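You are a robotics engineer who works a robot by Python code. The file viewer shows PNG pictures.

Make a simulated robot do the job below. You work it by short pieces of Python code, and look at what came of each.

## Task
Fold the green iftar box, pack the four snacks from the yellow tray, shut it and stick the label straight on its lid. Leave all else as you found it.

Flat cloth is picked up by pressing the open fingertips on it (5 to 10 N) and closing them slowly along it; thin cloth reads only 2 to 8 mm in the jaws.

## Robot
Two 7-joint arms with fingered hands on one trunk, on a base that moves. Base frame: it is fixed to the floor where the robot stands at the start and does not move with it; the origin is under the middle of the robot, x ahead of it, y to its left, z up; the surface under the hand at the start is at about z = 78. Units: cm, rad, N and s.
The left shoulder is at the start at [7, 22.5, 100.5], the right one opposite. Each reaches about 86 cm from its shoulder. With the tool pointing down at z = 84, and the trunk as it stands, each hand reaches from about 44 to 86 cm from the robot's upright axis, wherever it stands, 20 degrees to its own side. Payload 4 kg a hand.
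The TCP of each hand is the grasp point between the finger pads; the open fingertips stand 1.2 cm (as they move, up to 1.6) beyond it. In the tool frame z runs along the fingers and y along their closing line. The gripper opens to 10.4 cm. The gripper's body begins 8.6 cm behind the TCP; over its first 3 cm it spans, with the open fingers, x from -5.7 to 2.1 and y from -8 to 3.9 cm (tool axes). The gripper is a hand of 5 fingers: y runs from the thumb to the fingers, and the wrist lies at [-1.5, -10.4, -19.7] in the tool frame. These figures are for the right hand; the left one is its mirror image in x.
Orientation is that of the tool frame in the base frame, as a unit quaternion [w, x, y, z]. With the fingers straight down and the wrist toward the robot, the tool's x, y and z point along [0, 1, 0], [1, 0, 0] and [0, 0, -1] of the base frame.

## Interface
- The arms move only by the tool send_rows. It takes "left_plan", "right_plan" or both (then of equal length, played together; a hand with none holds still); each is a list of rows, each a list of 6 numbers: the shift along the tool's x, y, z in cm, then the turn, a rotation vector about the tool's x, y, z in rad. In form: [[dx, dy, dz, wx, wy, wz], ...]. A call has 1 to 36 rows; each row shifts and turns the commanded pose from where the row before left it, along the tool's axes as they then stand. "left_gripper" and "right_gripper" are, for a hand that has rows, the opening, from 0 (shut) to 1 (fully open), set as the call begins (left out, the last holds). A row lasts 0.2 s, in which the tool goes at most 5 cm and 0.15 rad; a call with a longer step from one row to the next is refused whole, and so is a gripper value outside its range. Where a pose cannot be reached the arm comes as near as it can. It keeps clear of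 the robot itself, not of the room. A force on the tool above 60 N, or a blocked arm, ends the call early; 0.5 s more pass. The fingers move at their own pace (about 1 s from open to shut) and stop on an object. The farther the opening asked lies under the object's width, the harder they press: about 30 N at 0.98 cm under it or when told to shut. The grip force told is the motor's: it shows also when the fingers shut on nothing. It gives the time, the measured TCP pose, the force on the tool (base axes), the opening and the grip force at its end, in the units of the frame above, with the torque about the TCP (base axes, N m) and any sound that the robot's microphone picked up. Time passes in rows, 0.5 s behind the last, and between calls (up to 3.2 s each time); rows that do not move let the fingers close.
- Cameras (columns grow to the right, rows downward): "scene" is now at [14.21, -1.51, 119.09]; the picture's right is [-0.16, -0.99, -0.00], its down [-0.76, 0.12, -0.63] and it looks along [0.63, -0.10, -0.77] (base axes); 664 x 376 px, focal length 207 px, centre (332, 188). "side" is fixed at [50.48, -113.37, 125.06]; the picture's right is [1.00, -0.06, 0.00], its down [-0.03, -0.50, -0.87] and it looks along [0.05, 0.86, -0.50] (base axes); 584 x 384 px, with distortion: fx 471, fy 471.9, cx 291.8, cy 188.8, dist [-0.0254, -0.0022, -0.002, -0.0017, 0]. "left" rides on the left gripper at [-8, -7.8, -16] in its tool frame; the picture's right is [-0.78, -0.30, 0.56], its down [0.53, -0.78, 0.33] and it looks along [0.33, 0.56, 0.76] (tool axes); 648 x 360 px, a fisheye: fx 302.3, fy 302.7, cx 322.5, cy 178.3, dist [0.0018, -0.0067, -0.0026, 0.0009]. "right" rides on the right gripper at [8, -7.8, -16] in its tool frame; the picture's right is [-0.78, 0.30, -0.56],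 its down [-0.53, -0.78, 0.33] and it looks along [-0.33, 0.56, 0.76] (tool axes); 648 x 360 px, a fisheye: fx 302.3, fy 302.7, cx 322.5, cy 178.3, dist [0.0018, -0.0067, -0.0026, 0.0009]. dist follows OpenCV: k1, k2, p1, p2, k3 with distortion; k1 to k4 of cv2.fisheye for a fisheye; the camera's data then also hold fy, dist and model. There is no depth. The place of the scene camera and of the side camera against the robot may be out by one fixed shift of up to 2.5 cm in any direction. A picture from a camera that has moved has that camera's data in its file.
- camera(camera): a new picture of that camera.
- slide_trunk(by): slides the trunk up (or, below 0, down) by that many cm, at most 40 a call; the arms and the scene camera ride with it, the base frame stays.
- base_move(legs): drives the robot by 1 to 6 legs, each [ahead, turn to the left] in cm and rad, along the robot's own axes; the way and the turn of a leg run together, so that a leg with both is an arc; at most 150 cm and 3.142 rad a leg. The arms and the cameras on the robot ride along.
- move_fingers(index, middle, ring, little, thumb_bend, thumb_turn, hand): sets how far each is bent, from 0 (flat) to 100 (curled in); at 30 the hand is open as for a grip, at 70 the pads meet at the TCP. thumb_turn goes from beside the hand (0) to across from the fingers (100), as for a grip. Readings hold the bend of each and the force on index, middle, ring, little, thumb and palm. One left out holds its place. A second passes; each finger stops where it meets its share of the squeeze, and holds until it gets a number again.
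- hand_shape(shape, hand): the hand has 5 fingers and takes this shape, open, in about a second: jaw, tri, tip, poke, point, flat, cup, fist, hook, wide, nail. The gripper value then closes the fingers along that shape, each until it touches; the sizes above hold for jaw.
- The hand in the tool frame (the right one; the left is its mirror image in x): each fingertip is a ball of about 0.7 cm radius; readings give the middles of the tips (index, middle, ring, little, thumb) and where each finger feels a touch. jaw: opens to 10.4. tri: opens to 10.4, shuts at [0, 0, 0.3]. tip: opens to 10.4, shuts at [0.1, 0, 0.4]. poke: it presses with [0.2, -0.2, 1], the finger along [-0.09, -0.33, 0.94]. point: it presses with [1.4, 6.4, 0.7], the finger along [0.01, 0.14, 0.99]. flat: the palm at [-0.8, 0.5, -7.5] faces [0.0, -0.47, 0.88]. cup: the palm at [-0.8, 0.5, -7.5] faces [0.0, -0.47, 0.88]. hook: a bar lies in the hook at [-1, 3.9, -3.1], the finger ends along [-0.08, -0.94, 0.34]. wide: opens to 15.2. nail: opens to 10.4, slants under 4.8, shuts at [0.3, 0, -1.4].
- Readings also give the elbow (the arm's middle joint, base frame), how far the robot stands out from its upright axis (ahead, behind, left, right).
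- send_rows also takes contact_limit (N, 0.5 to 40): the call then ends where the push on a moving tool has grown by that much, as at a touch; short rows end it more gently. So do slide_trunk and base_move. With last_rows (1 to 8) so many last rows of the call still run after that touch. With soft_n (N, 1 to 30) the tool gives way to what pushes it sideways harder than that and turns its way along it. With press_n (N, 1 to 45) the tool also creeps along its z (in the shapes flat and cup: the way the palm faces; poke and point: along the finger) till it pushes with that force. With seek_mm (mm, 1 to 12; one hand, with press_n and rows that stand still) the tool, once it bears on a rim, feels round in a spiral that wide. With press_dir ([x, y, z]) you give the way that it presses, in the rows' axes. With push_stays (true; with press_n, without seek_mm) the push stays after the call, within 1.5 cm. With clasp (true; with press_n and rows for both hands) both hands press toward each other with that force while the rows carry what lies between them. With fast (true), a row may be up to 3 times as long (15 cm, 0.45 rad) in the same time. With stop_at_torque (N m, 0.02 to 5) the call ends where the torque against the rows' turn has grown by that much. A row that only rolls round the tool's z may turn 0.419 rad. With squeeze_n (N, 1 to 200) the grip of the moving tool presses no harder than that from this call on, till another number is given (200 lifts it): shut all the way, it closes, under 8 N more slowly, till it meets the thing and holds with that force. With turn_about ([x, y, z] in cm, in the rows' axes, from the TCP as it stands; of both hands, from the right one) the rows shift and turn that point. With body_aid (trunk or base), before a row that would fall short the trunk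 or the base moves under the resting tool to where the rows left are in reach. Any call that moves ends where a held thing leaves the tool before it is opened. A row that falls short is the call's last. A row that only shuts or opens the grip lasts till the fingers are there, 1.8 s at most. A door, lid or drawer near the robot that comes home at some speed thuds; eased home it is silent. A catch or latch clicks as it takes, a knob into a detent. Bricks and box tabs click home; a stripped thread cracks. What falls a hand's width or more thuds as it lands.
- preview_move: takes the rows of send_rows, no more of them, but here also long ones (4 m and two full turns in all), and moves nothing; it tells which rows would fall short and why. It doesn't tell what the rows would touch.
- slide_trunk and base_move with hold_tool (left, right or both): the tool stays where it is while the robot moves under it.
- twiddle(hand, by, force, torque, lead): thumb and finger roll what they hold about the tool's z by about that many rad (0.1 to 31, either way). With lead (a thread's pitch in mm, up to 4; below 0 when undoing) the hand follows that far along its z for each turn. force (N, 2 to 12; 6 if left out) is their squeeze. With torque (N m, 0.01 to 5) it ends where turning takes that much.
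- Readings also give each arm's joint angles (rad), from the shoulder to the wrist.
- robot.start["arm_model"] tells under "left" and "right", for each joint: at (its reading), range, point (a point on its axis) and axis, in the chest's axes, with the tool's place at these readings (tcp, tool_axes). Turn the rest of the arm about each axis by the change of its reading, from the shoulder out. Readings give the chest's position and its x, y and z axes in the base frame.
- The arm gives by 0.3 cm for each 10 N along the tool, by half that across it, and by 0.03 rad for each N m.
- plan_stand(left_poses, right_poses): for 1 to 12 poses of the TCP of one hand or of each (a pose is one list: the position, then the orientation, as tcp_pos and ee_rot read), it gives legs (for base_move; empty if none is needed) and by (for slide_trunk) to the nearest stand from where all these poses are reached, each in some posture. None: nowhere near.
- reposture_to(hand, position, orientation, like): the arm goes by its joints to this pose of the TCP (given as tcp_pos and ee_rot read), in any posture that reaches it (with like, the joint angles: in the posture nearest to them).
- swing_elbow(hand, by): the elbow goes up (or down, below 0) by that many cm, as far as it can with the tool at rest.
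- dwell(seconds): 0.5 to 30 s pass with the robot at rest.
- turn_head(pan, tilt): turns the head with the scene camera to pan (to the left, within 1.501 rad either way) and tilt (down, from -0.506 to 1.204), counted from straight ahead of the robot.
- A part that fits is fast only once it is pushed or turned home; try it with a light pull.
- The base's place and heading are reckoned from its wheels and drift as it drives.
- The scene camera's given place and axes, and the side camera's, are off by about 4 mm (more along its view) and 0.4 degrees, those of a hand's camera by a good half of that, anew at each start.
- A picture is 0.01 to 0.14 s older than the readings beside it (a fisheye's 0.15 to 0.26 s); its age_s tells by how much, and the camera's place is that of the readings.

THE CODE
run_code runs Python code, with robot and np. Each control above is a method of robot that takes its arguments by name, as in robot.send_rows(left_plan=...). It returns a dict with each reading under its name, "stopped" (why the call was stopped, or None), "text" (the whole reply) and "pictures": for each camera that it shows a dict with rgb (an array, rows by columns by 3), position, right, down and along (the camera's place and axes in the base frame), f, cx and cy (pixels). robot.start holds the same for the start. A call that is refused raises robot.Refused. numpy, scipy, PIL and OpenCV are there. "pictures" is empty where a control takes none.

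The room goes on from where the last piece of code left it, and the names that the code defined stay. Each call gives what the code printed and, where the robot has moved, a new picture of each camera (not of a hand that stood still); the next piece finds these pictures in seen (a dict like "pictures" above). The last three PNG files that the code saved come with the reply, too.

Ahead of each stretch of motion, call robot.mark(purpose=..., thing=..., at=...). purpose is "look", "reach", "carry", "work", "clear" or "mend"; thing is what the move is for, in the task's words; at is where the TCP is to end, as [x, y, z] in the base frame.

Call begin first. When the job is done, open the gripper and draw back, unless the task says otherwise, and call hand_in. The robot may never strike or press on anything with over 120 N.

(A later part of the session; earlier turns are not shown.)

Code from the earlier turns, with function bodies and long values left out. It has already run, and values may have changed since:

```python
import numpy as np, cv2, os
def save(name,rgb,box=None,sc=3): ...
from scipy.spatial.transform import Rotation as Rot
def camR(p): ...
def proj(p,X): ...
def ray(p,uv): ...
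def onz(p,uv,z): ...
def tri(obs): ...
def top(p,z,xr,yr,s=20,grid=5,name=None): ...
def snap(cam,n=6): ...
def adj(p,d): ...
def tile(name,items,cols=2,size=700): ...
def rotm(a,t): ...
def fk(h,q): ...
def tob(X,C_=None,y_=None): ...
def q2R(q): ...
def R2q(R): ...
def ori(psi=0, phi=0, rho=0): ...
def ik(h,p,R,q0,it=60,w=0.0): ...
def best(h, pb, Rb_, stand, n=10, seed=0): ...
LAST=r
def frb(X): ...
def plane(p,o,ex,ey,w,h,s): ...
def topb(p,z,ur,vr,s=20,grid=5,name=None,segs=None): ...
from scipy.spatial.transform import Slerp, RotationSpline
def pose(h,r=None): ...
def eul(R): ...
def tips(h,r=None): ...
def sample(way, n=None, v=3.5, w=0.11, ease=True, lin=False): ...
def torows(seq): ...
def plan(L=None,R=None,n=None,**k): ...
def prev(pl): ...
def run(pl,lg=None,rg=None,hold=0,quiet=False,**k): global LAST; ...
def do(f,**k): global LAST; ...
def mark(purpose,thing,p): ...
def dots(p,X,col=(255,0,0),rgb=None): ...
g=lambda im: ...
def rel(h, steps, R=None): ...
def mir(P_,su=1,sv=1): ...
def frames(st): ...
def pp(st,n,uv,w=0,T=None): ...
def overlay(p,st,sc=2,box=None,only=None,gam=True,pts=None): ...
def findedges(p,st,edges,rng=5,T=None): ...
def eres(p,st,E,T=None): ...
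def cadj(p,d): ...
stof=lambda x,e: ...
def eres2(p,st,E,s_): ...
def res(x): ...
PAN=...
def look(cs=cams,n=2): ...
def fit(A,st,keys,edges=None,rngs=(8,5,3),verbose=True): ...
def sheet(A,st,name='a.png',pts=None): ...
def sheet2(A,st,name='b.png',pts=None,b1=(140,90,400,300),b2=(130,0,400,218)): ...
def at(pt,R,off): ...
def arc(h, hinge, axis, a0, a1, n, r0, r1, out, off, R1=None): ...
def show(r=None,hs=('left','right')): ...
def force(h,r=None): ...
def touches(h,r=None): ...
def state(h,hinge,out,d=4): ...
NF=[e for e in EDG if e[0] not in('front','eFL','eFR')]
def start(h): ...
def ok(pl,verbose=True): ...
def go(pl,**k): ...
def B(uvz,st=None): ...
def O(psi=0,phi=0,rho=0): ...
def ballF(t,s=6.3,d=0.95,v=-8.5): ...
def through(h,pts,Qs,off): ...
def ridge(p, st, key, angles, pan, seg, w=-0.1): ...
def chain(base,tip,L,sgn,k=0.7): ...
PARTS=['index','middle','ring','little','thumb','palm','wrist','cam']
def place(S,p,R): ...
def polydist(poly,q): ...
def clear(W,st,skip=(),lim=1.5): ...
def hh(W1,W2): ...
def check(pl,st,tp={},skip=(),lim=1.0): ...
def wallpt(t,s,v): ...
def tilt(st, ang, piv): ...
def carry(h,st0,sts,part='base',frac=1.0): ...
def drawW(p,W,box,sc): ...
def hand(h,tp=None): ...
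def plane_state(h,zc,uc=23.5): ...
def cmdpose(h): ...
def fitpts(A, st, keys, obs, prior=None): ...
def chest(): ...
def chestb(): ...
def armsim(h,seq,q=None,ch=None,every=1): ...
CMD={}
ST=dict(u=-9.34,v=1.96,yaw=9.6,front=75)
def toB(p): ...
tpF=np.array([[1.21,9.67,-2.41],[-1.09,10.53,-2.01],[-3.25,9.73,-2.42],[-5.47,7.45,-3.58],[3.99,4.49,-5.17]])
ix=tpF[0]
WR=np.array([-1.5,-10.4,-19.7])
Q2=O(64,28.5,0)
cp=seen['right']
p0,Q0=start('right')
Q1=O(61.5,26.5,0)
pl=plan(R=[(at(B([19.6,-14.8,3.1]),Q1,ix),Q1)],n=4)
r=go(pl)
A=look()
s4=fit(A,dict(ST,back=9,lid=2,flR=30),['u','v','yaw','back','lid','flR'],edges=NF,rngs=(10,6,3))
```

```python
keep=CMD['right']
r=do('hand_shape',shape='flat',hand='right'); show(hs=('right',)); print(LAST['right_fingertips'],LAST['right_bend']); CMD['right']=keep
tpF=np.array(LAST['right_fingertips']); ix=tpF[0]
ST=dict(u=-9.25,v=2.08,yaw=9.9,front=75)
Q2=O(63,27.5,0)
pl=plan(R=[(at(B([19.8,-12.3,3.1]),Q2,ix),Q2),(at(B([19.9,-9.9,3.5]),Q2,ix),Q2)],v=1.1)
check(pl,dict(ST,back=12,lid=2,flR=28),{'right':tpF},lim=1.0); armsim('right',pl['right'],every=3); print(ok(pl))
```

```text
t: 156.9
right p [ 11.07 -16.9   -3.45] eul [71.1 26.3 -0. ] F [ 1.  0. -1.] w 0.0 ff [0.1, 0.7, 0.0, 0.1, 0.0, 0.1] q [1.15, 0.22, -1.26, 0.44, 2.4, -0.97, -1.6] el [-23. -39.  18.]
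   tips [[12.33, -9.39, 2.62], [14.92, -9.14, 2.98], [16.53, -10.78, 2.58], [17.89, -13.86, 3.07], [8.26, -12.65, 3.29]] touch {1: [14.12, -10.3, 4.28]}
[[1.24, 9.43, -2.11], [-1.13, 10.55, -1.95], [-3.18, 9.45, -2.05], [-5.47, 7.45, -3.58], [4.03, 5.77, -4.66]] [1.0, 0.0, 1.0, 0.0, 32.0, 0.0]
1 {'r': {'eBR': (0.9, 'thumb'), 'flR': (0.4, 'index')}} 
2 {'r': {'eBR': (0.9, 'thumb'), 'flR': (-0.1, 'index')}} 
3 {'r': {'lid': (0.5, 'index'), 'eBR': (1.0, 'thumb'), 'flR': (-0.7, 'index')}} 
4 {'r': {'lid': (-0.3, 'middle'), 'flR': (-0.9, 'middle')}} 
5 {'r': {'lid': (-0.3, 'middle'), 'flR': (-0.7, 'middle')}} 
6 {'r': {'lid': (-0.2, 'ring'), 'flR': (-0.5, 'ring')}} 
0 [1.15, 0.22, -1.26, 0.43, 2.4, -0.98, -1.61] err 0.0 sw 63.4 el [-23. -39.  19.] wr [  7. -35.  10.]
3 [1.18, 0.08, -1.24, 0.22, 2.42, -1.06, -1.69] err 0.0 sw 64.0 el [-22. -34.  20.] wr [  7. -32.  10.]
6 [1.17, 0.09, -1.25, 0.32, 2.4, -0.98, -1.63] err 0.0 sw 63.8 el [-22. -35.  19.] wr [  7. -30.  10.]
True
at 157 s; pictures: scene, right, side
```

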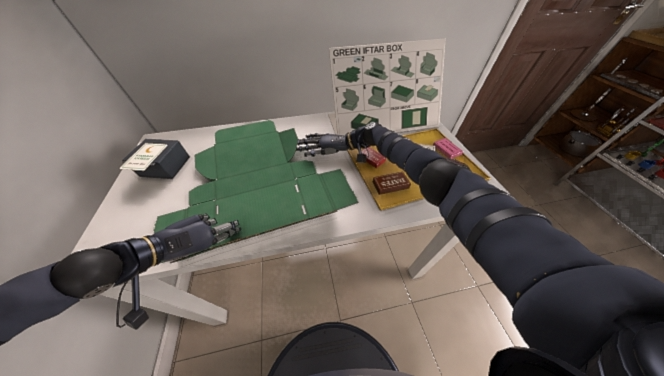

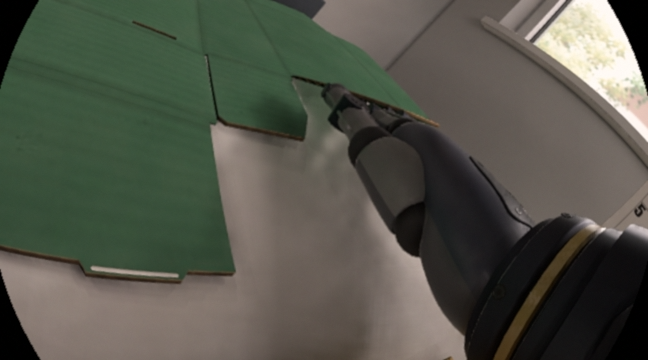

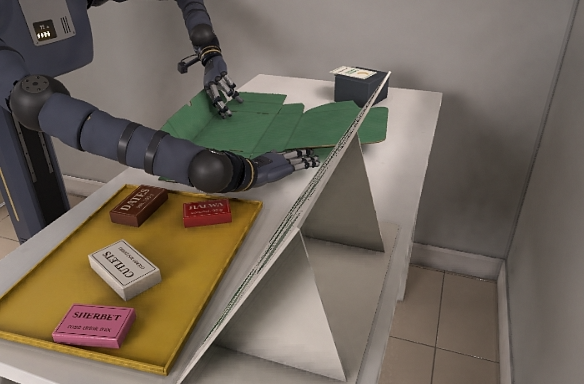

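```python
def pol(r,a,v): return B([7.96+r*np.cos(np.radians(a)),v,-0.15+r*np.sin(np.radians(a))])
pts=[B([19.8,-12.3,3.0]),B([19.8,-10.1,3.5]),pol(12.8,27,-9.8),pol(13.6,42,-9.8),pol(14.3,60,-9.8)]
Qs=[O(62,27,4),O(63,27.5,5),O(65,29,4),O(68,30,2),O(71,30,0)]
pl=plan(R=[(at(p,Q,ix),Q) for p,Q in zip(pts,Qs)],v=1.3)
def polar(p):
    b=toB(p); return np.hypot(b[0]-7.96,b[2]+0.15),np.degrees(np.arctan2(b[2]+0.15,b[0]-7.96)),b[1]
sts=[]
for p,Q in pl['right'][1:]:
    r_,a_,v_=polar(p+Q@ix); sts.append(dict(ST,back=max(11,a_+np.degrees(0.75/r_)-1.5),lid=4,flR=28))
check(pl,sts,{'right':tpF},lim=0.6); armsim('right',pl['right'],every=3)
mark('work','back wall of the green iftar box',pl['right'][-1][0])
r=go(pl); show(hs=('left',)); print(toB(tips('right')).round(1), polar(tips('right')[0]))
A=look(); s4=fit(A,dict(ST,back=60,lid=4,flR=28),['u','v','yaw','back','lid','flR'],edges=NF,rngs=(10,6,3)); sheet(A,s4); sheet2(A,s4,b1=(140,40,400,250))
```

```text
1 {'r': {'eBR': (0.6, 'thumb')}} 
2 {'r': {'eBR': (0.6, 'thumb')}} 
3 {'r': {'flR': (0.4, 'index')}} 
4 {'r': {'lid': (-0.2, 'index'), 'flR': (-0.2, 'thumb')}} 
5 {'r': {'lid': (-0.6, 'index'), 'flR': (-0.7, 'index')}} 
6 {'r': {'lid': (-0.6, 'index'), 'flR': (-0.8, 'index')}} 
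7 {'r': {'lid': (-0.7, 'index'), 'flR': (-0.8, 'index')}} 
8 {'r': {'lid': (-0.7, 'index'), 'flR': (-0.8, 'index')}} 
9 {'r': {'lid': (-0.6, 'index'), 'flR': (-0.7, 'index')}} 
10 {'r': {'lid': (-0.6, 'index'), 'flR': (-0.7, 'index')}} 
11 {'r': {'lid': (-0.6, 'index'), 'flR': (-0.7, 'index')}} 
12 {'r': {'lid': (-0.6, 'index'), 'flR': (-0.7, 'index')}} 
13 {'r': {'lid': (-0.6, 'index'), 'flR': (-0.6, 'index')}} 
0 [1.15, 0.22, -1.26, 0.43, 2.4, -0.98, -1.61] err 0.0 sw 63.4 el [-23. -39.  19.] wr [  7. -35.  10.]
3 [1.19, 0.07, -1.25, 0.2, 2.42, -1.07, -1.63] err 0.0 sw 64.1 el [-22. -34.  20.] wr [  7. -32.   9.]
6 [1.21, 0.01, -1.24, 0.14, 2.43, -1.12, -1.64] err 0.0 sw 64.1 el [-22. -32.  21.] wr [  8. -30.  11.]
9 [1.22, 0.19, -1.26, 0.51, 2.4, -1.04, -1.52] err 0.0 sw 62.9 el [-22. -38.  21.] wr [  8. -31.  14.]
12 [1.23, 0.31, -1.28, 0.75, 2.38, -0.99, -1.44] err 0.0 sw 61.0 el [-22. -42.  21.] wr [  6. -31.  17.]
13 [1.23, 0.34, -1.29, 0.81, 2.38, -0.98, -1.42] err 0.0 sw 60.4 el [-23. -43.  21.] wr [  6. -31.  18.]
t: 160.5
right p [  7.51 -12.31   5.42] eul [80.7 29.9  0.1] F [ 0.1 -1.7 -4.2] w 0.0 ff [4.5, 0.1, 0.0, 0.2, 3.8, 0.0] q [1.23, 0.34, -1.29, 0.82, 2.38, -0.97, -1.41] el [-22. -43.  21.]
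   tips [[7.57, -5.1, 12.58], [9.95, -4.37, 12.35], [11.89, -5.66, 11.88], [13.68, -8.58, 12.22], [4.08, -9.13, 12.3]] touch {0: [6.14, -8.94, 13.7], 4: [5.01, -11.32, 12.44]}
t: 160.5
left p [-15.45  13.57   0.84] eul [-76.2   4.4  39. ] F [-0.7  0.6 26.8] w 9.49 ff [14.1, 0.0, 0.0, 0.0, 13.1, 0.0] q [0.43, 1.43, -0.96, 2.28, 0.73, -0.36, -0.42] el [-49.  44.  26.]
   tips [[-14.84, 7.53, 0.43], [-13.41, 8.01, 1.46], [-17.28, 14.3, 6.7], [-16.81, 14.55, 7.82], [-16.28, 19.35, 0.63]] touch {0: [-14.89, 7.0, 0.04], 4: [-16.35, 19.95, -0.2]}
[[ 15.3 -10.   12.6]
 [ 17.8  -9.7  12.4]
 [ 19.5 -11.3  11.9]
 [ 20.8 -14.4  12.2]
 [ 11.2 -13.3  12.3]] (np.float64(14.709618865844167), np.float64(59.90583309367496), np.float64(-9.964895233078598))
{'u': -8.58, 'v': 2.35, 'yaw': 12.05, 'back': 62.62, 'lid': 7.46, 'flR': 38.8} {'left': (11, 1.42), 'right': (28, 0.65), 'side': (21, 0.75), 'scene': (55, 0.94)}
at 161 s; pictures: scene, right, side, a.png, b.png
```

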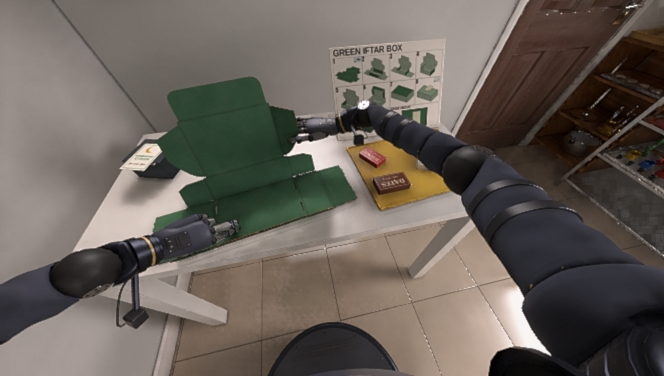

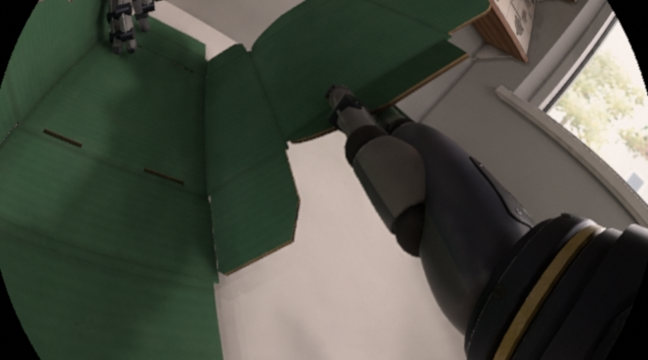

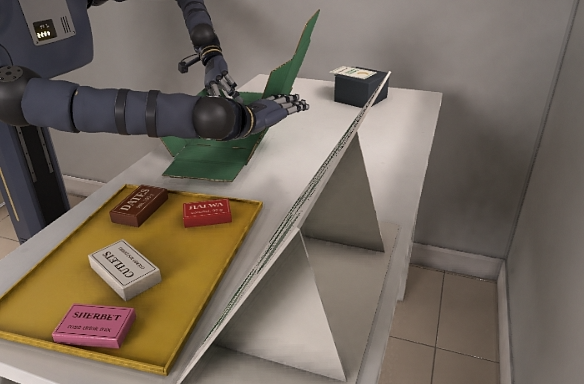

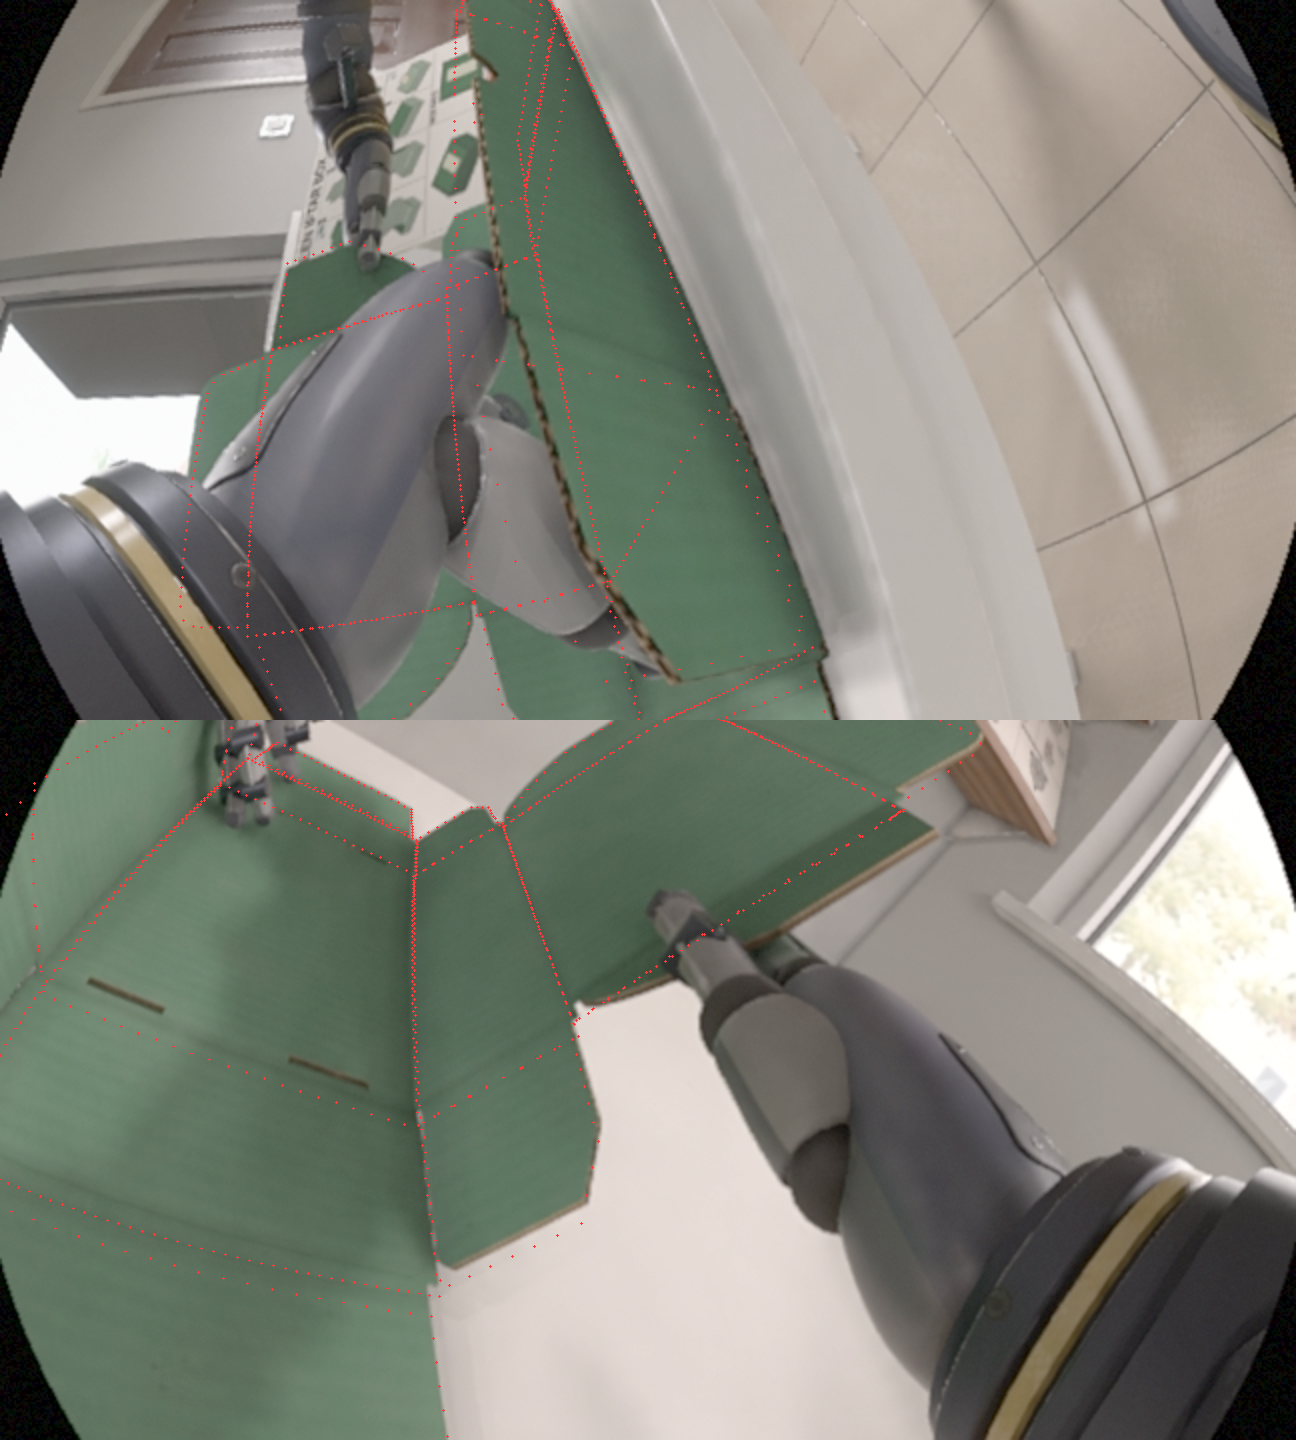

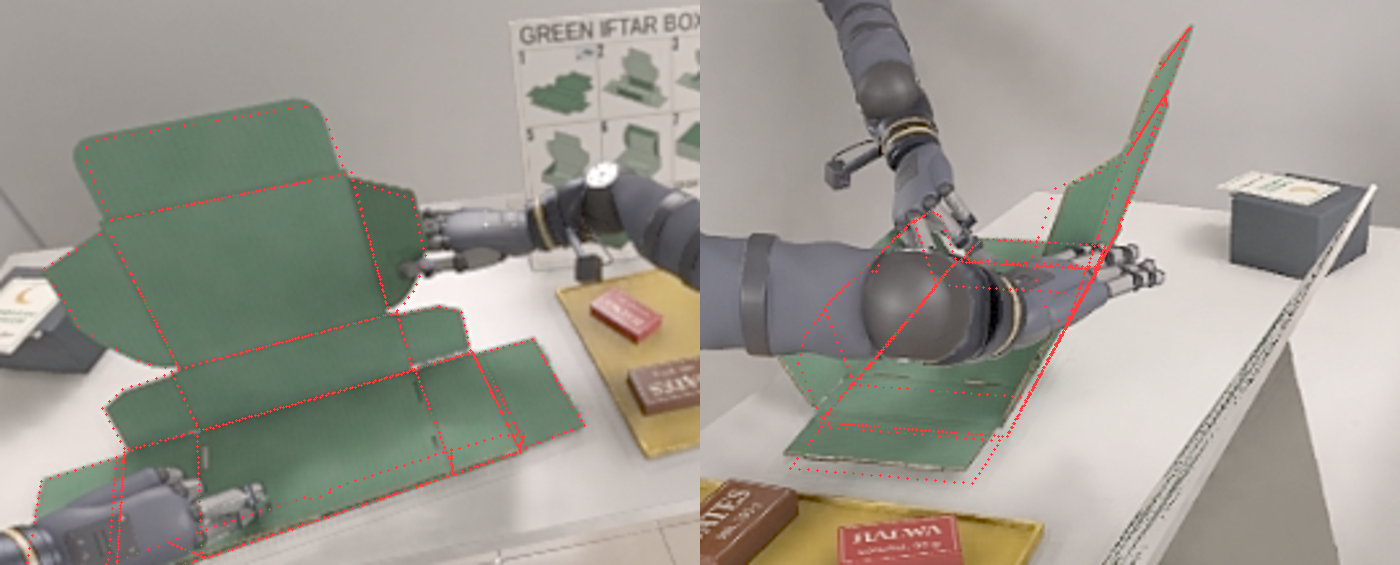

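```python
s4=fit(A,dict(ST,back=62,lid=4,flR=30,rx=-2,z=0.4),['u','v','yaw','z','rx','ry','back','lid','flR','outR','outL'],edges=NF,rngs=(8,5,3)); sheet(A,s4); sheet2(A,s4,b1=(140,40,400,250))
print(pp(s4,'base',[(7.96,-12.3),(7.96,12.3),(-7.96,-12.3)]).round(2))
T=frames(s4); print('tips in lid frame',((tips('right')-T['lid'][1])@T['lid'][0]).round(2)); print('flap frame',((tips('right')-T['flR'][1])@T['flR'][0]).round(2))
```

```text
{'u': -8.84, 'v': 2.39, 'yaw': 11.39, 'z': 0.27, 'rx': -1.69, 'ry': 0.05, 'back': 64.16, 'lid': 5.05, 'flR': 23.4, 'outR': 0.33, 'outL': 2.51} {'left': (18, 0.38), 'right': (34, 0.25), 'side': (42, 0.57), 'scene': (57, 0.57)}
[[  1.39  -8.09   0.57]
 [ -3.47  16.01  -0.15]
 [-14.22 -11.24   0.58]]
tips in lid frame [[ 21.71 -10.94  -1.35]
 [ 22.39 -10.69  -3.74]
 [ 22.48 -12.32  -5.46]
 [ 23.14 -15.54  -6.48]
 [ 19.86 -14.2    2.46]]
flap frame [[ 21.71 -10.47  -1.12]
 [ 22.39  -9.29  -3.21]
 [ 22.48 -10.11  -5.44]
 [ 23.14 -12.66  -7.65]
 [ 19.86 -14.97   1.09]]
at 161 s; pictures: a.png, b.png
```

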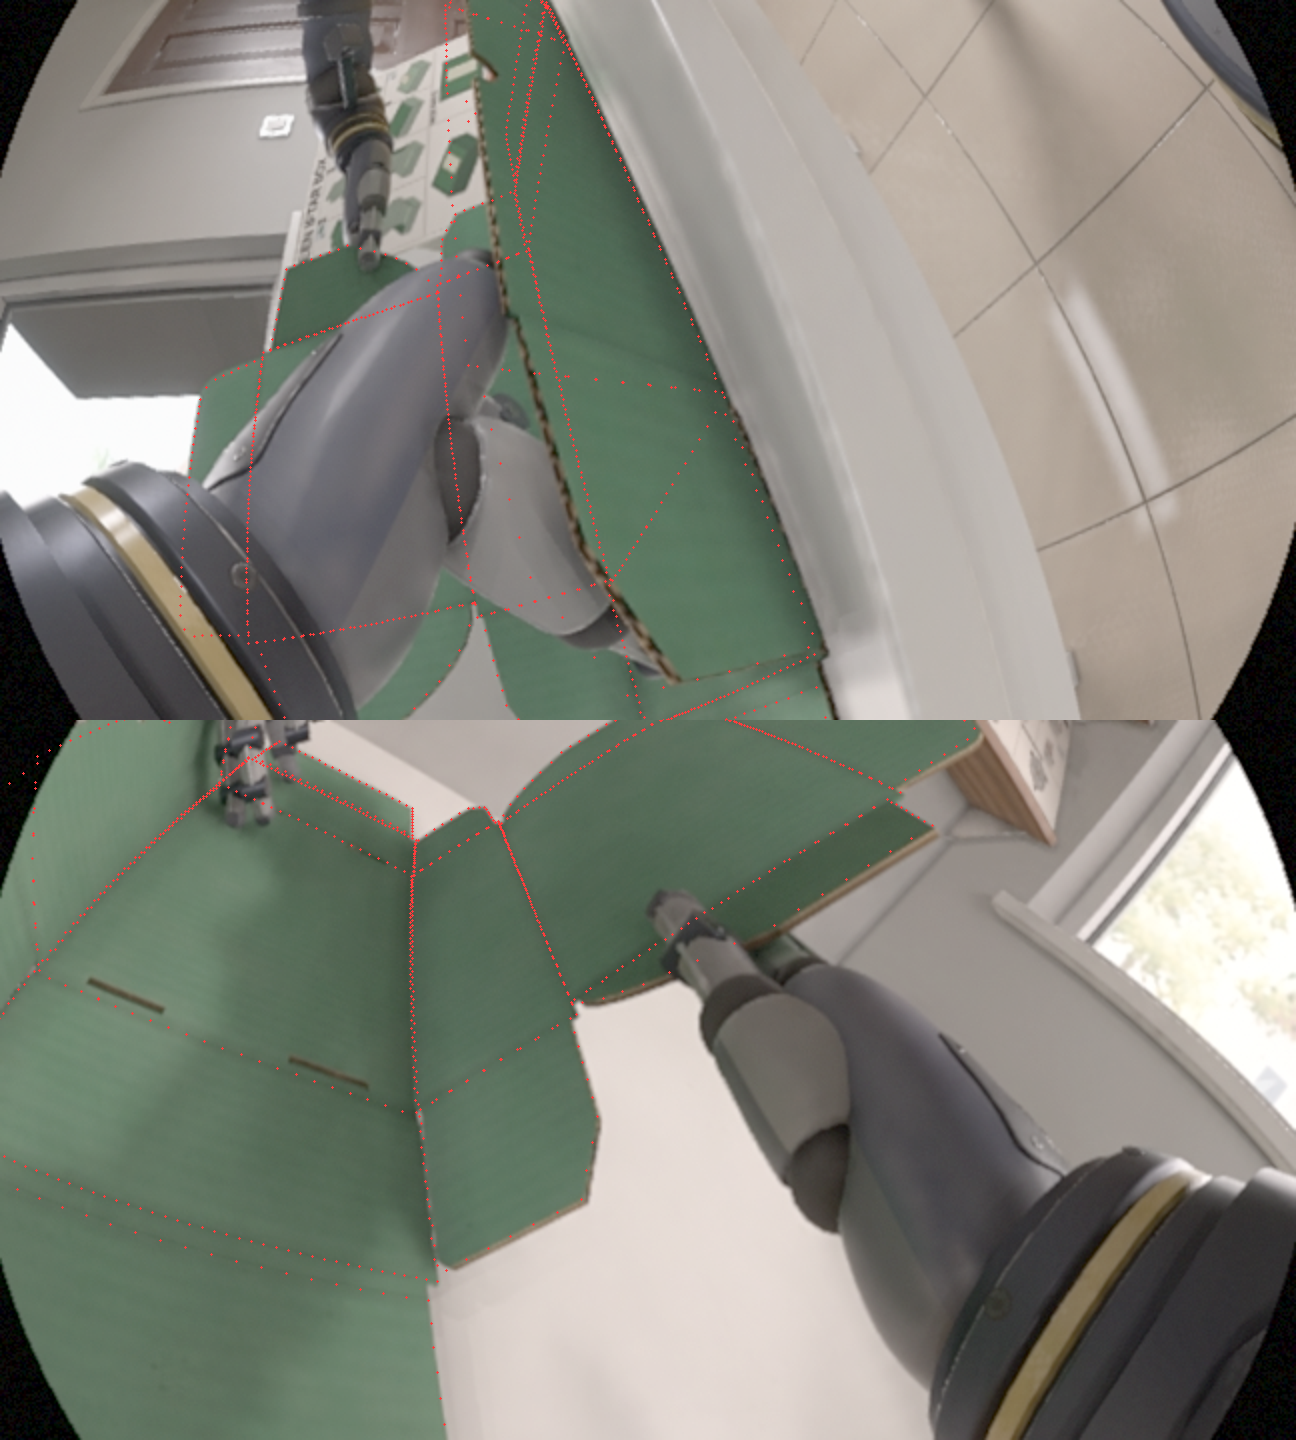

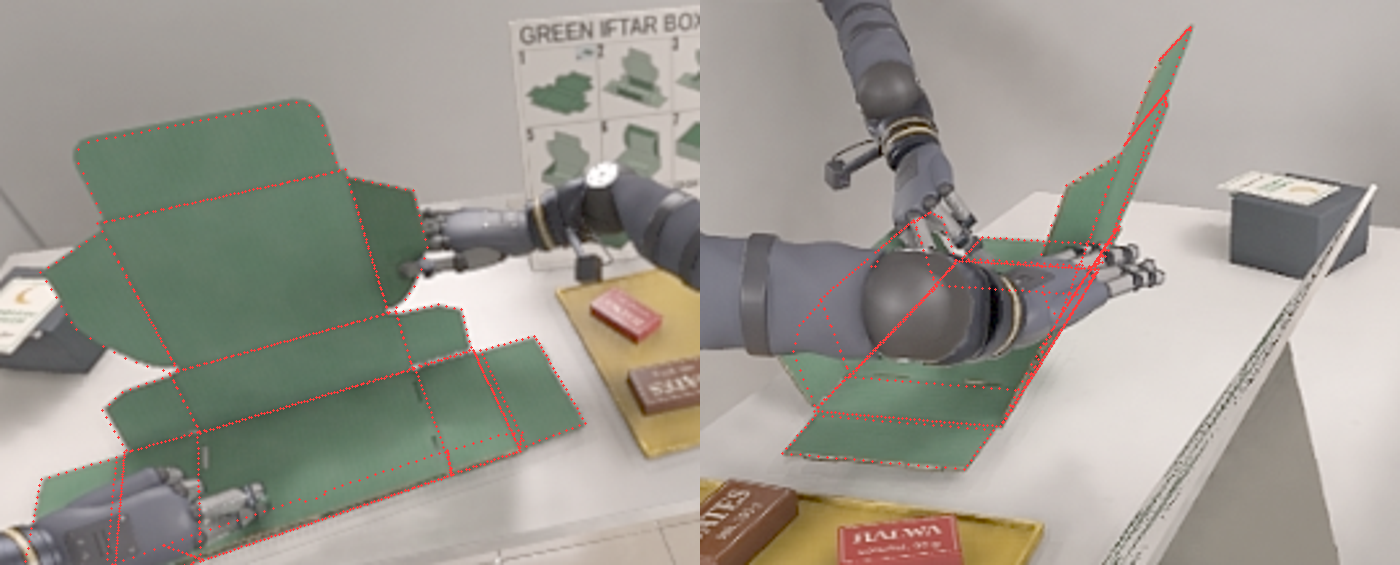

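```python
ST=dict(u=-8.85,v=2.35,yaw=11.3,front=75)
p0,Q0=start('right'); pm,Qm=pose('right'); tt=touches('right'); Wm=(tt[0]+tt[4])/2; offW=Qm.T@(Wm-pm)
T=frames(s4); Wl=T['lid'][0].T@(Wm-T['lid'][1]); print(Wl,offW,p0-pm)
axV=rotm([0,0,1],np.radians(ST['yaw']))@np.array([0,-1.,0])
def lidpose(a,lid,roll):
    s_=dict(ST,back=a,lid=lid,flR=24); R_,t_=frames(s_)['lid']; Q=rotm(axV,np.radians(roll))@Qm; return (at(R_@(Wl-[0.2,0,0])+t_,Q,offW),Q),s_
way=[lidpose(a,5,roll) for a,roll in zip(np.linspace(69,134,13),np.linspace(0,36,13))]
pl={'right':[(p0,Q0)]+[w for w,s_ in way]}
armsim('right',pl['right'],every=4); print(eul(pl['right'][-1][1]))
SLn=hand('left'); print(clear(place(SLn,*pose('left')),way[-1][1],skip=('base','outL','topL','inL','table')))
check(pl,[s_ for w,s_ in way],skip=('flR','lid'),lim=1.0); print(ok(pl))
```

```text
[ 20.99662526 -15.49139672   1.53238422] [ 2.275  5.4   -5.72 ] [-0.09326904  0.11473541  0.27184967]
0 [1.23, 0.34, -1.29, 0.82, 2.38, -0.97, -1.41] err 0.0 sw 60.3 el [-23. -43.  21.] wr [  6. -31.  18.]
4 [1.13, 0.53, -1.26, 1.17, 2.35, -0.78, -1.48] err 0.0 sw 55.5 el [-26. -48.  19.] wr [  1. -33.  16.]
8 [0.98, 0.65, -1.17, 1.41, 2.33, -0.63, -1.67] err 0.0 sw 51.3 el [-30. -52.  17.] wr [ -4. -34.  14.]
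12 [0.76, 0.68, -1.03, 1.53, 2.35, -0.57, -1.98] err 0.0 sw 49.0 el [-34. -53.  13.] wr [ -9. -35.  10.]
13 [0.7, 0.68, -0.99, 1.54, 2.36, -0.57, -2.07] err 0.0 sw 48.8 el [-35. -53.  12.] wr [-10. -35.   9.]
[ 76.39810594  44.17995105 -33.29287903]
{'front': (-0.8, 'index'), 'lid': (0.7, 'palm'), 'eFL': (-1.0, 'thumb'), 'flL': (0.2, 'palm')}
13 {'r': {'tray': (0.5, 'cam')}} 
True
at 163 s; pictures: scene, side
```

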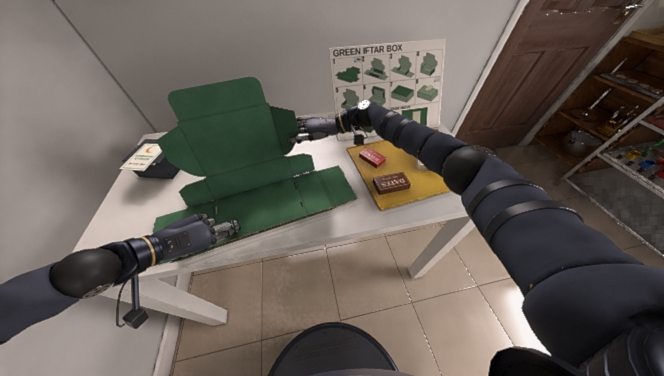

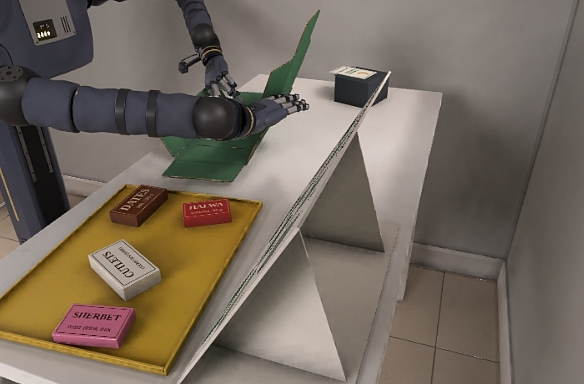

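```python
sg=1 if eul(Qm@rotm([1,0,0],0.1))[1]<eul(Qm)[1] else -1
def lidpose(a,lid,roll,pit):
    s_=dict(ST,back=a,lid=lid,flR=24); R_,t_=frames(s_)['lid']; Q=rotm(axV,np.radians(roll))@Qm@rotm([1,0,0],sg*np.radians(pit)); return (at(R_@(Wl-[0.2,0,0])+t_,Q,offW),Q),s_
u_=np.linspace(0,1,13); ue=0.7*u_+0.3*np.sin(u_*np.pi/2)
way=[lidpose(68+66*t,5,34*t,16*t) for t in ue]
pl={'right':[(p0,Q0)]+[w for w,s_ in way]}
armsim('right',pl['right'],every=6); print(eul(pl['right'][-1][1]))
check(pl,[s_ for w,s_ in way],skip=('flR','lid'),lim=2.0)
mark('work','back wall of the green iftar box',pl['right'][-1][0])
r=go(pl); show(hs=('left',)); print(polar(tips('right')[0]))
A=look(); s4=fit(A,way[-1][1],['u','v','yaw','back','lid','flR'],edges=NF,rngs=(8,5,3)); sheet(A,s4); sheet2(A,s4,b1=(140,90,400,300))
```

```text
0 [1.23, 0.34, -1.29, 0.82, 2.38, -0.97, -1.41] err 0.0 sw 60.3 el [-23. -43.  21.] wr [  6. -31.  18.]
6 [1.16, 0.66, -1.35, 1.42, 2.21, -0.62, -1.37] err 0.0 sw 51.2 el [-27. -52.  21.] wr [ -3. -33.  18.]
12 [1.11, 0.83, -1.48, 1.73, 1.97, -0.27, -1.36] err 0.0 sw 44.6 el [-31. -56.  21.] wr [-11. -33.  15.]
13 [1.11, 0.84, -1.51, 1.75, 1.92, -0.22, -1.35] err 0.0 sw 44.0 el [-32. -57.  21.] wr [-12. -33.  14.]
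[ 76.92694705  27.19269243 -31.47490029]
t: 166.7
right p [ -2.98 -16.66   2.14] eul [ 76.4  27.4 -31.5] F [1.1 0.1 2.5] w 0.0 ff [1.9, 0.1, 0.0, 0.0, 0.0, 0.1] q [1.11, 0.84, -1.51, 1.76, 1.9, -0.22, -1.33] el [-32. -56.  21.]
   tips [[-5.62, -8.32, 7.16], [-3.41, -7.8, 8.33], [-1.64, -9.3, 9.15], [-0.65, -12.12, 10.63], [-9.18, -12.21, 5.82]] touch {0: [-6.08, -8.47, 6.66]}
t: 166.7
left p [-15.56  13.63   0.78] eul [-76.9   4.   39.1] F [ 1.5  0.6 26.4] w 9.46 ff [12.8, 0.0, 0.1, 0.0, 13.9, 0.0] q [0.43, 1.43, -0.96, 2.28, 0.74, -0.36, -0.44] el [-49.  44.  26.]
   tips [[-14.95, 7.55, 0.43], [-13.56, 8.05, 1.36], [-17.39, 14.33, 6.65], [-16.92, 14.57, 7.76], [-16.13, 19.42, 0.69]] touch {0: [-14.92, 7.09, -0.06], 4: [-16.15, 20.06, 0.06]}
(np.float64(10.042374684599265), np.float64(133.28188191876197), np.float64(-11.096238229945346))
{'u': -9.05, 'v': 2.34, 'yaw': 10.85, 'back': 136.18, 'lid': 2.98, 'flR': 19.5} {'left': (4, 0.83), 'right': (21, 1.07), 'side': (43, 0.49), 'scene': (19, 0.52)}
at 168 s; pictures: scene, right, side, a.png, b.png
```

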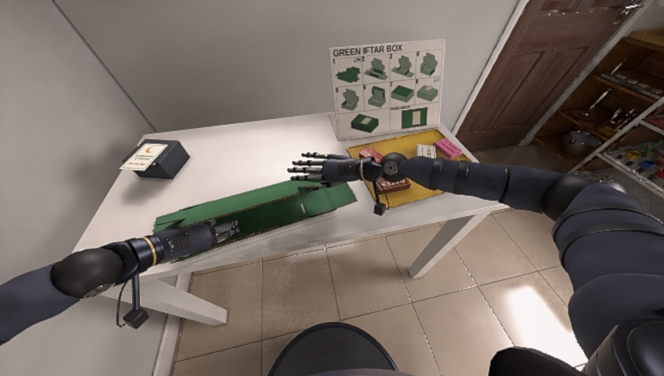

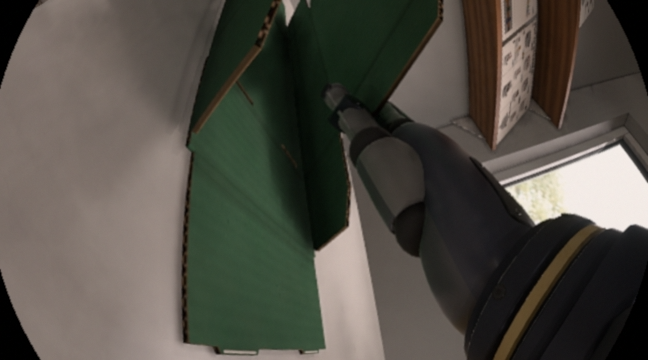

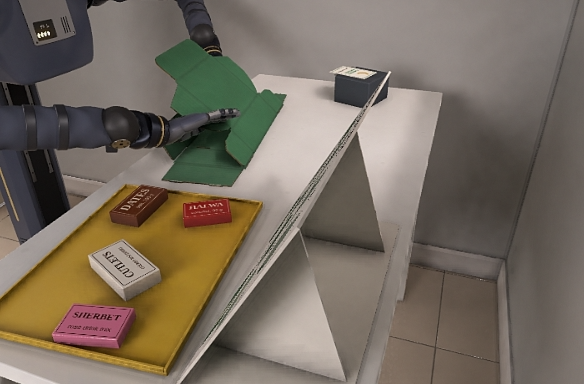

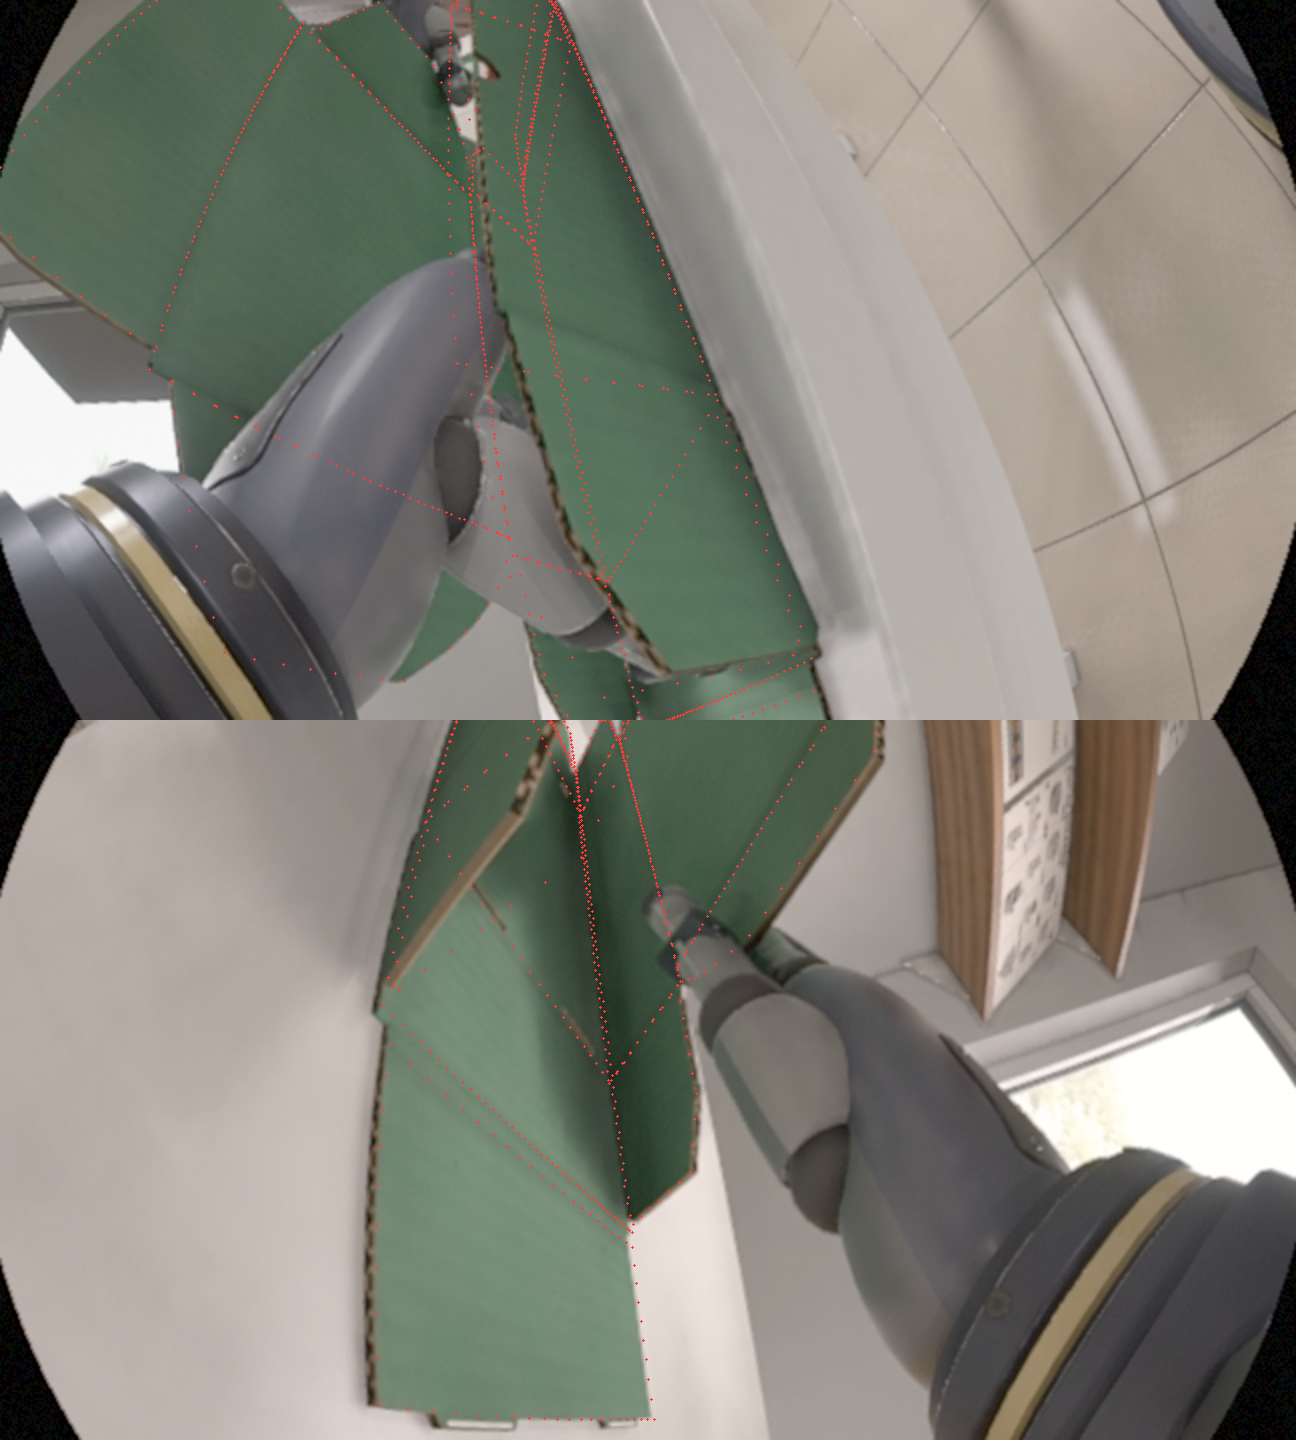

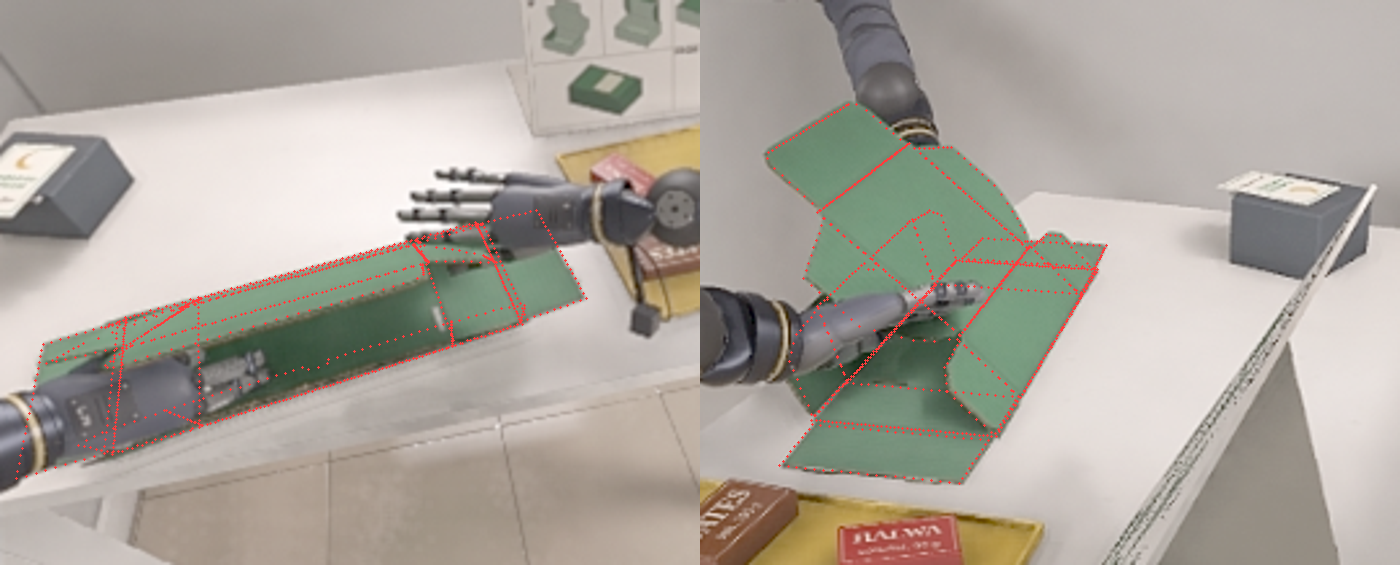

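```python
from scipy.optimize import minimize
CL={'front':24,'back':24,'lid':22.5,'tuck':21.4,'eFL':6.8,'eFR':6.8,'eBL':6.8,'eBR':6.8,'outL':16,'outR':16,'topL':15,'topR':15,'inL':15,'inR':15,'flL':14.5,'flR':14.5}
def cen(n,a,am):
    My=CL[n]*1.0; am=max(am,11); ar=min(0.53*am,am-11); k=My/(am-ar)
    if a>am: return np.radians(0.5*k*(am-ar)**2+My*(a-am))
    if a<ar-(am-ar): return np.radians(0.5*k*(am-ar)**2+My*(2*ar-am-a))
    return np.radians(0.5*k*(a-ar)**2)
def dists(W,T,n):
    q=(W[:,:3]-T[n][1])@T[n][0]; return np.hypot(polydist(PAN[n][2],q[:,:2]),q[:,2]+0.11)-0.11-W[:,3]
def qs(h,seq,st,am,keys,pans,tp=None,sub=4,extra=None,log=True,S=None):
    S=hand(h,tp) if S is None else S; st=dict(st); am=dict(am); out=[]
    for i in range(1,len(seq)):
        sl=Slerp([0,1],Rot.from_matrix([seq[i-1][1],seq[i][1]])); m=max(sub,int(np.linalg.norm(seq[i][0]-seq[i-1][0])/0.3))
        for t in np.linspace(0,1,m+1)[1:]:
            W=place(S,seq[i-1][0]*(1-t)+seq[i][0]*t,sl(t).as_matrix()); x0=np.array([st.get(k,0.) for k in keys],float)
            T=frames(st); near=np.min([dists(W,T,n) for n in pans],0)<2.0; Wn=W[near]
            def E(x):
                s_=dict(st,**dict(zip(keys,x))); e=sum(cen(k,a,am.get(k,0)) for k,a in zip(keys,x))+2e-3*np.sum((x-x0)**2)
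                T=frames(s_)
                if len(Wn): e+=sum(30*np.sum(np.clip(dists(Wn,T,n),None,0)**2) for n in pans)
                if extra: e+=extra(s_,T)
                return e
            x=minimize(E,x0,method='L-BFGS-B',bounds=[(a-9,a+9) for a in x0],options=dict(eps=1e-3,maxiter=25)).x
            st.update(zip(keys,x))
            for k,a in zip(keys,x): am[k]=max(am.get(k,0),a)
        out.append(dict(st)); T=frames(st)
        if log:
            c=[(n,PARTS[int(W[d.argmin(),4])]) for n in pans for d in [dists(W,T,n)] if d.min()<0.03]
            print(i,{k:round(st[k]) for k in keys},c,clear(W,st,skip=tuple(pans),lim=0.7))
    return out,am
ST=dict(u=-9.05,v=2.34,yaw=10.85,front=70)
md=tpF[1]
def earpt(a,d,s,wall=72,side=-1,fb=1,th=0.95):
    n='e'+('B' if fb>0 else 'F')+('R' if side<0 else 'L'); s_=dict(ST,**{('back' if fb>0 else 'front'):wall,n:a})
    return pp(s_,n,(fb*(7.96+s),side*(12.08+d)),w=-th)[0]
# ease back, slide off the flap, drop behind the ear
back=[lidpose(a,4,r_,p_)[0] for a,r_,p_ in [(120,27,14),(100,15,11),(82,5,8)]]
Qa=O(72,22,0); Qb=O(74,20,0); Qc=O(70,20,0); Qd=O(64,20,0)
out_=[(at(B([12.6,-14.5,12.5]),Qa,ix),Qa),(at(B([12.8,-18.3,10.0]),Qa,ix),Qa),(at(B([11.8,-18.3,6.0]),Qb,ix),Qb),(at(B([11.0,-17.3,3.6]),Qb,ix),Qb)]
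pl1=plan(R=back+out_,v=2.4,w=0.1)
o1,am1=qs('right',pl1['right'],dict(ST,back=136,lid=3,flR=22),{'back':136,'flR':45},['back','lid','flR','eBR'],['back','lid','flR','eBR'],tp=tpF)
```

```text
1 {'back': 128, 'lid': 3, 'flR': 24, 'eBR': 0} [('lid', 'index'), ('flR', 'index')] {}
2 {'back': 120, 'lid': 3, 'flR': 24, 'eBR': 0} [('lid', 'index'), ('flR', 'index')] {}
3 {'back': 111, 'lid': 2, 'flR': 24, 'eBR': 0} [('lid', 'index'), ('flR', 'index')] {}
4 {'back': 101, 'lid': 2, 'flR': 24, 'eBR': 0} [('lid', 'index'), ('flR', 'index')] {}
5 {'back': 90, 'lid': 1, 'flR': 24, 'eBR': 0} [('lid', 'index'), ('flR', 'index')] {}
6 {'back': 79, 'lid': 0, 'flR': 24, 'eBR': 0} [('flR', 'index')] {}
7 {'back': 72, 'lid': 0, 'flR': 24, 'eBR': 0} [] {}
8 {'back': 72, 'lid': 0, 'flR': 24, 'eBR': 0} [] {}
9 {'back': 72, 'lid': 0, 'flR': 24, 'eBR': 0} [] {}
10 {'back': 72, 'lid': 0, 'flR': 24, 'eBR': 0} [] {}
11 {'back': 72, 'lid': 0, 'flR': 24, 'eBR': 0} [] {}
12 {'back': 72, 'lid': 0, 'flR': 24, 'eBR': 0} [] {}
13 {'back': 72, 'lid': 0, 'flR': 24, 'eBR': 0} [('eBR', 'index')] {}
at 168 s; pictures: none, as the robot has not moved
```

```python
def hp(pts,off): return [(at(B(p[:3]),O(*p[3:]),off),O(*p[3:])) for p in pts]
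out_=hp([(12.8,-14.5,12.5,72,22,0),(13.2,-18.3,10.0,72,22,0),(12.6,-18.2,6.2,74,20,0),(12.0,-17.2,3.7,74,20,0)],ix)
pl1=plan(R=back+out_,v=2.4,w=0.1)
sw=hp([(8.5,-17.0,3.7,76,20,0),(5.0,-16.3,3.9,78,20,0),(2.2,-14.0,4.3,78,20,0),(1.2,-10.8,4.5,74,20,0),(2.0,-7.3,4.4,68,20,0),(3.6,-5.2,4.2,62,20,0)],ix)
seq=sample([pl1['right'][-1]]+sw,v=1.6,w=0.1)
def floorpen(ears):
    def f(s_,T):
        e=0
        for n in ears:
            z=pp(s_,n,PAN[n][2][1:3],w=-0.11,T=T)[:,2]; e+=30*np.sum(np.clip(z-0.06,None,0)**2)
        return e
    return f
o2,am2=qs('right',seq,dict(ST,back=71,lid=0,flR=22),{'back':136,'flR':45},['back','eBR'],['back','eBR'],tp=tpF,extra=floorpen(['eBR']))
armsim('right',pl1['right']+seq,every=5)
```

```text
1 {'back': 72, 'eBR': 0} [('eBR', 'index')] {}
2 {'back': 78, 'eBR': 5} [('eBR', 'index')] {}
3 {'back': 83, 'eBR': 11} [('eBR', 'index')] {}
4 {'back': 78, 'eBR': 9} [('eBR', 'middle')] {}
5 {'back': 86, 'eBR': 15} [('eBR', 'middle')] {}
6 {'back': 96, 'eBR': 25} [('eBR', 'middle')] {}
7 {'back': 91, 'eBR': 42} [('eBR', 'middle')] {}
8 {'back': 94, 'eBR': 37} [('eBR', 'ring')] {}
9 {'back': 75, 'eBR': 54} [('eBR', 'ring')] {}
10 {'back': 89, 'eBR': 36} [('eBR', 'little')] {}
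11 {'back': 92, 'eBR': 44} [('eBR', 'little')] {}
12 {'back': 94, 'eBR': 59} [('back', 'little'), ('eBR', 'little')] {}
13 {'back': 81, 'eBR': 81} [('eBR', 'little')] {}
14 {'back': 81, 'eBR': 89} [('back', 'little'), ('eBR', 'little')] {}
15 {'back': 77, 'eBR': 97} [('back', 'little'), ('eBR', 'little')] {}
0 [1.11, 0.84, -1.5, 1.76, 1.91, -0.22, -1.34] err 0.0 sw 44.0 el [-32. -57.  21.] wr [-12. -33.  14.]
5 [1.24, 0.6, -1.41, 1.32, 2.2, -0.71, -1.25] err 0.0 sw 53.0 el [-26. -51.  23.] wr [ -1. -32.  19.]
10 [1.27, 0.41, -1.35, 0.7, 2.34, -1.17, -1.49] err 0.0 sw 61.5 el [-23. -45.  23.] wr [  7. -38.  18.]
15 [1.2, 0.41, -1.36, 0.72, 2.33, -1.13, -1.54] err 0.0 sw 61.3 el [-24. -45.  21.] wr [  6. -37.  13.]
20 [1.15, 0.62, -1.39, 1.15, 2.3, -1.01, -1.43] err 0.0 sw 55.9 el [-27. -51.  20.] wr [  0. -37.  14.]
25 [1.17, 0.69, -1.51, 1.52, 2.14, -0.65, -1.1] err 0.0 sw 49.3 el [-28. -53.  21.] wr [ -7. -31.  14.]
29 [1.29, 0.62, -1.72, 1.61, 1.92, -0.35, -0.7] err 0.0 sw 47.3 el [-26. -51.  23.] wr [ -9. -27.  14.]
at 168 s; pictures: none, as the robot has not moved
```

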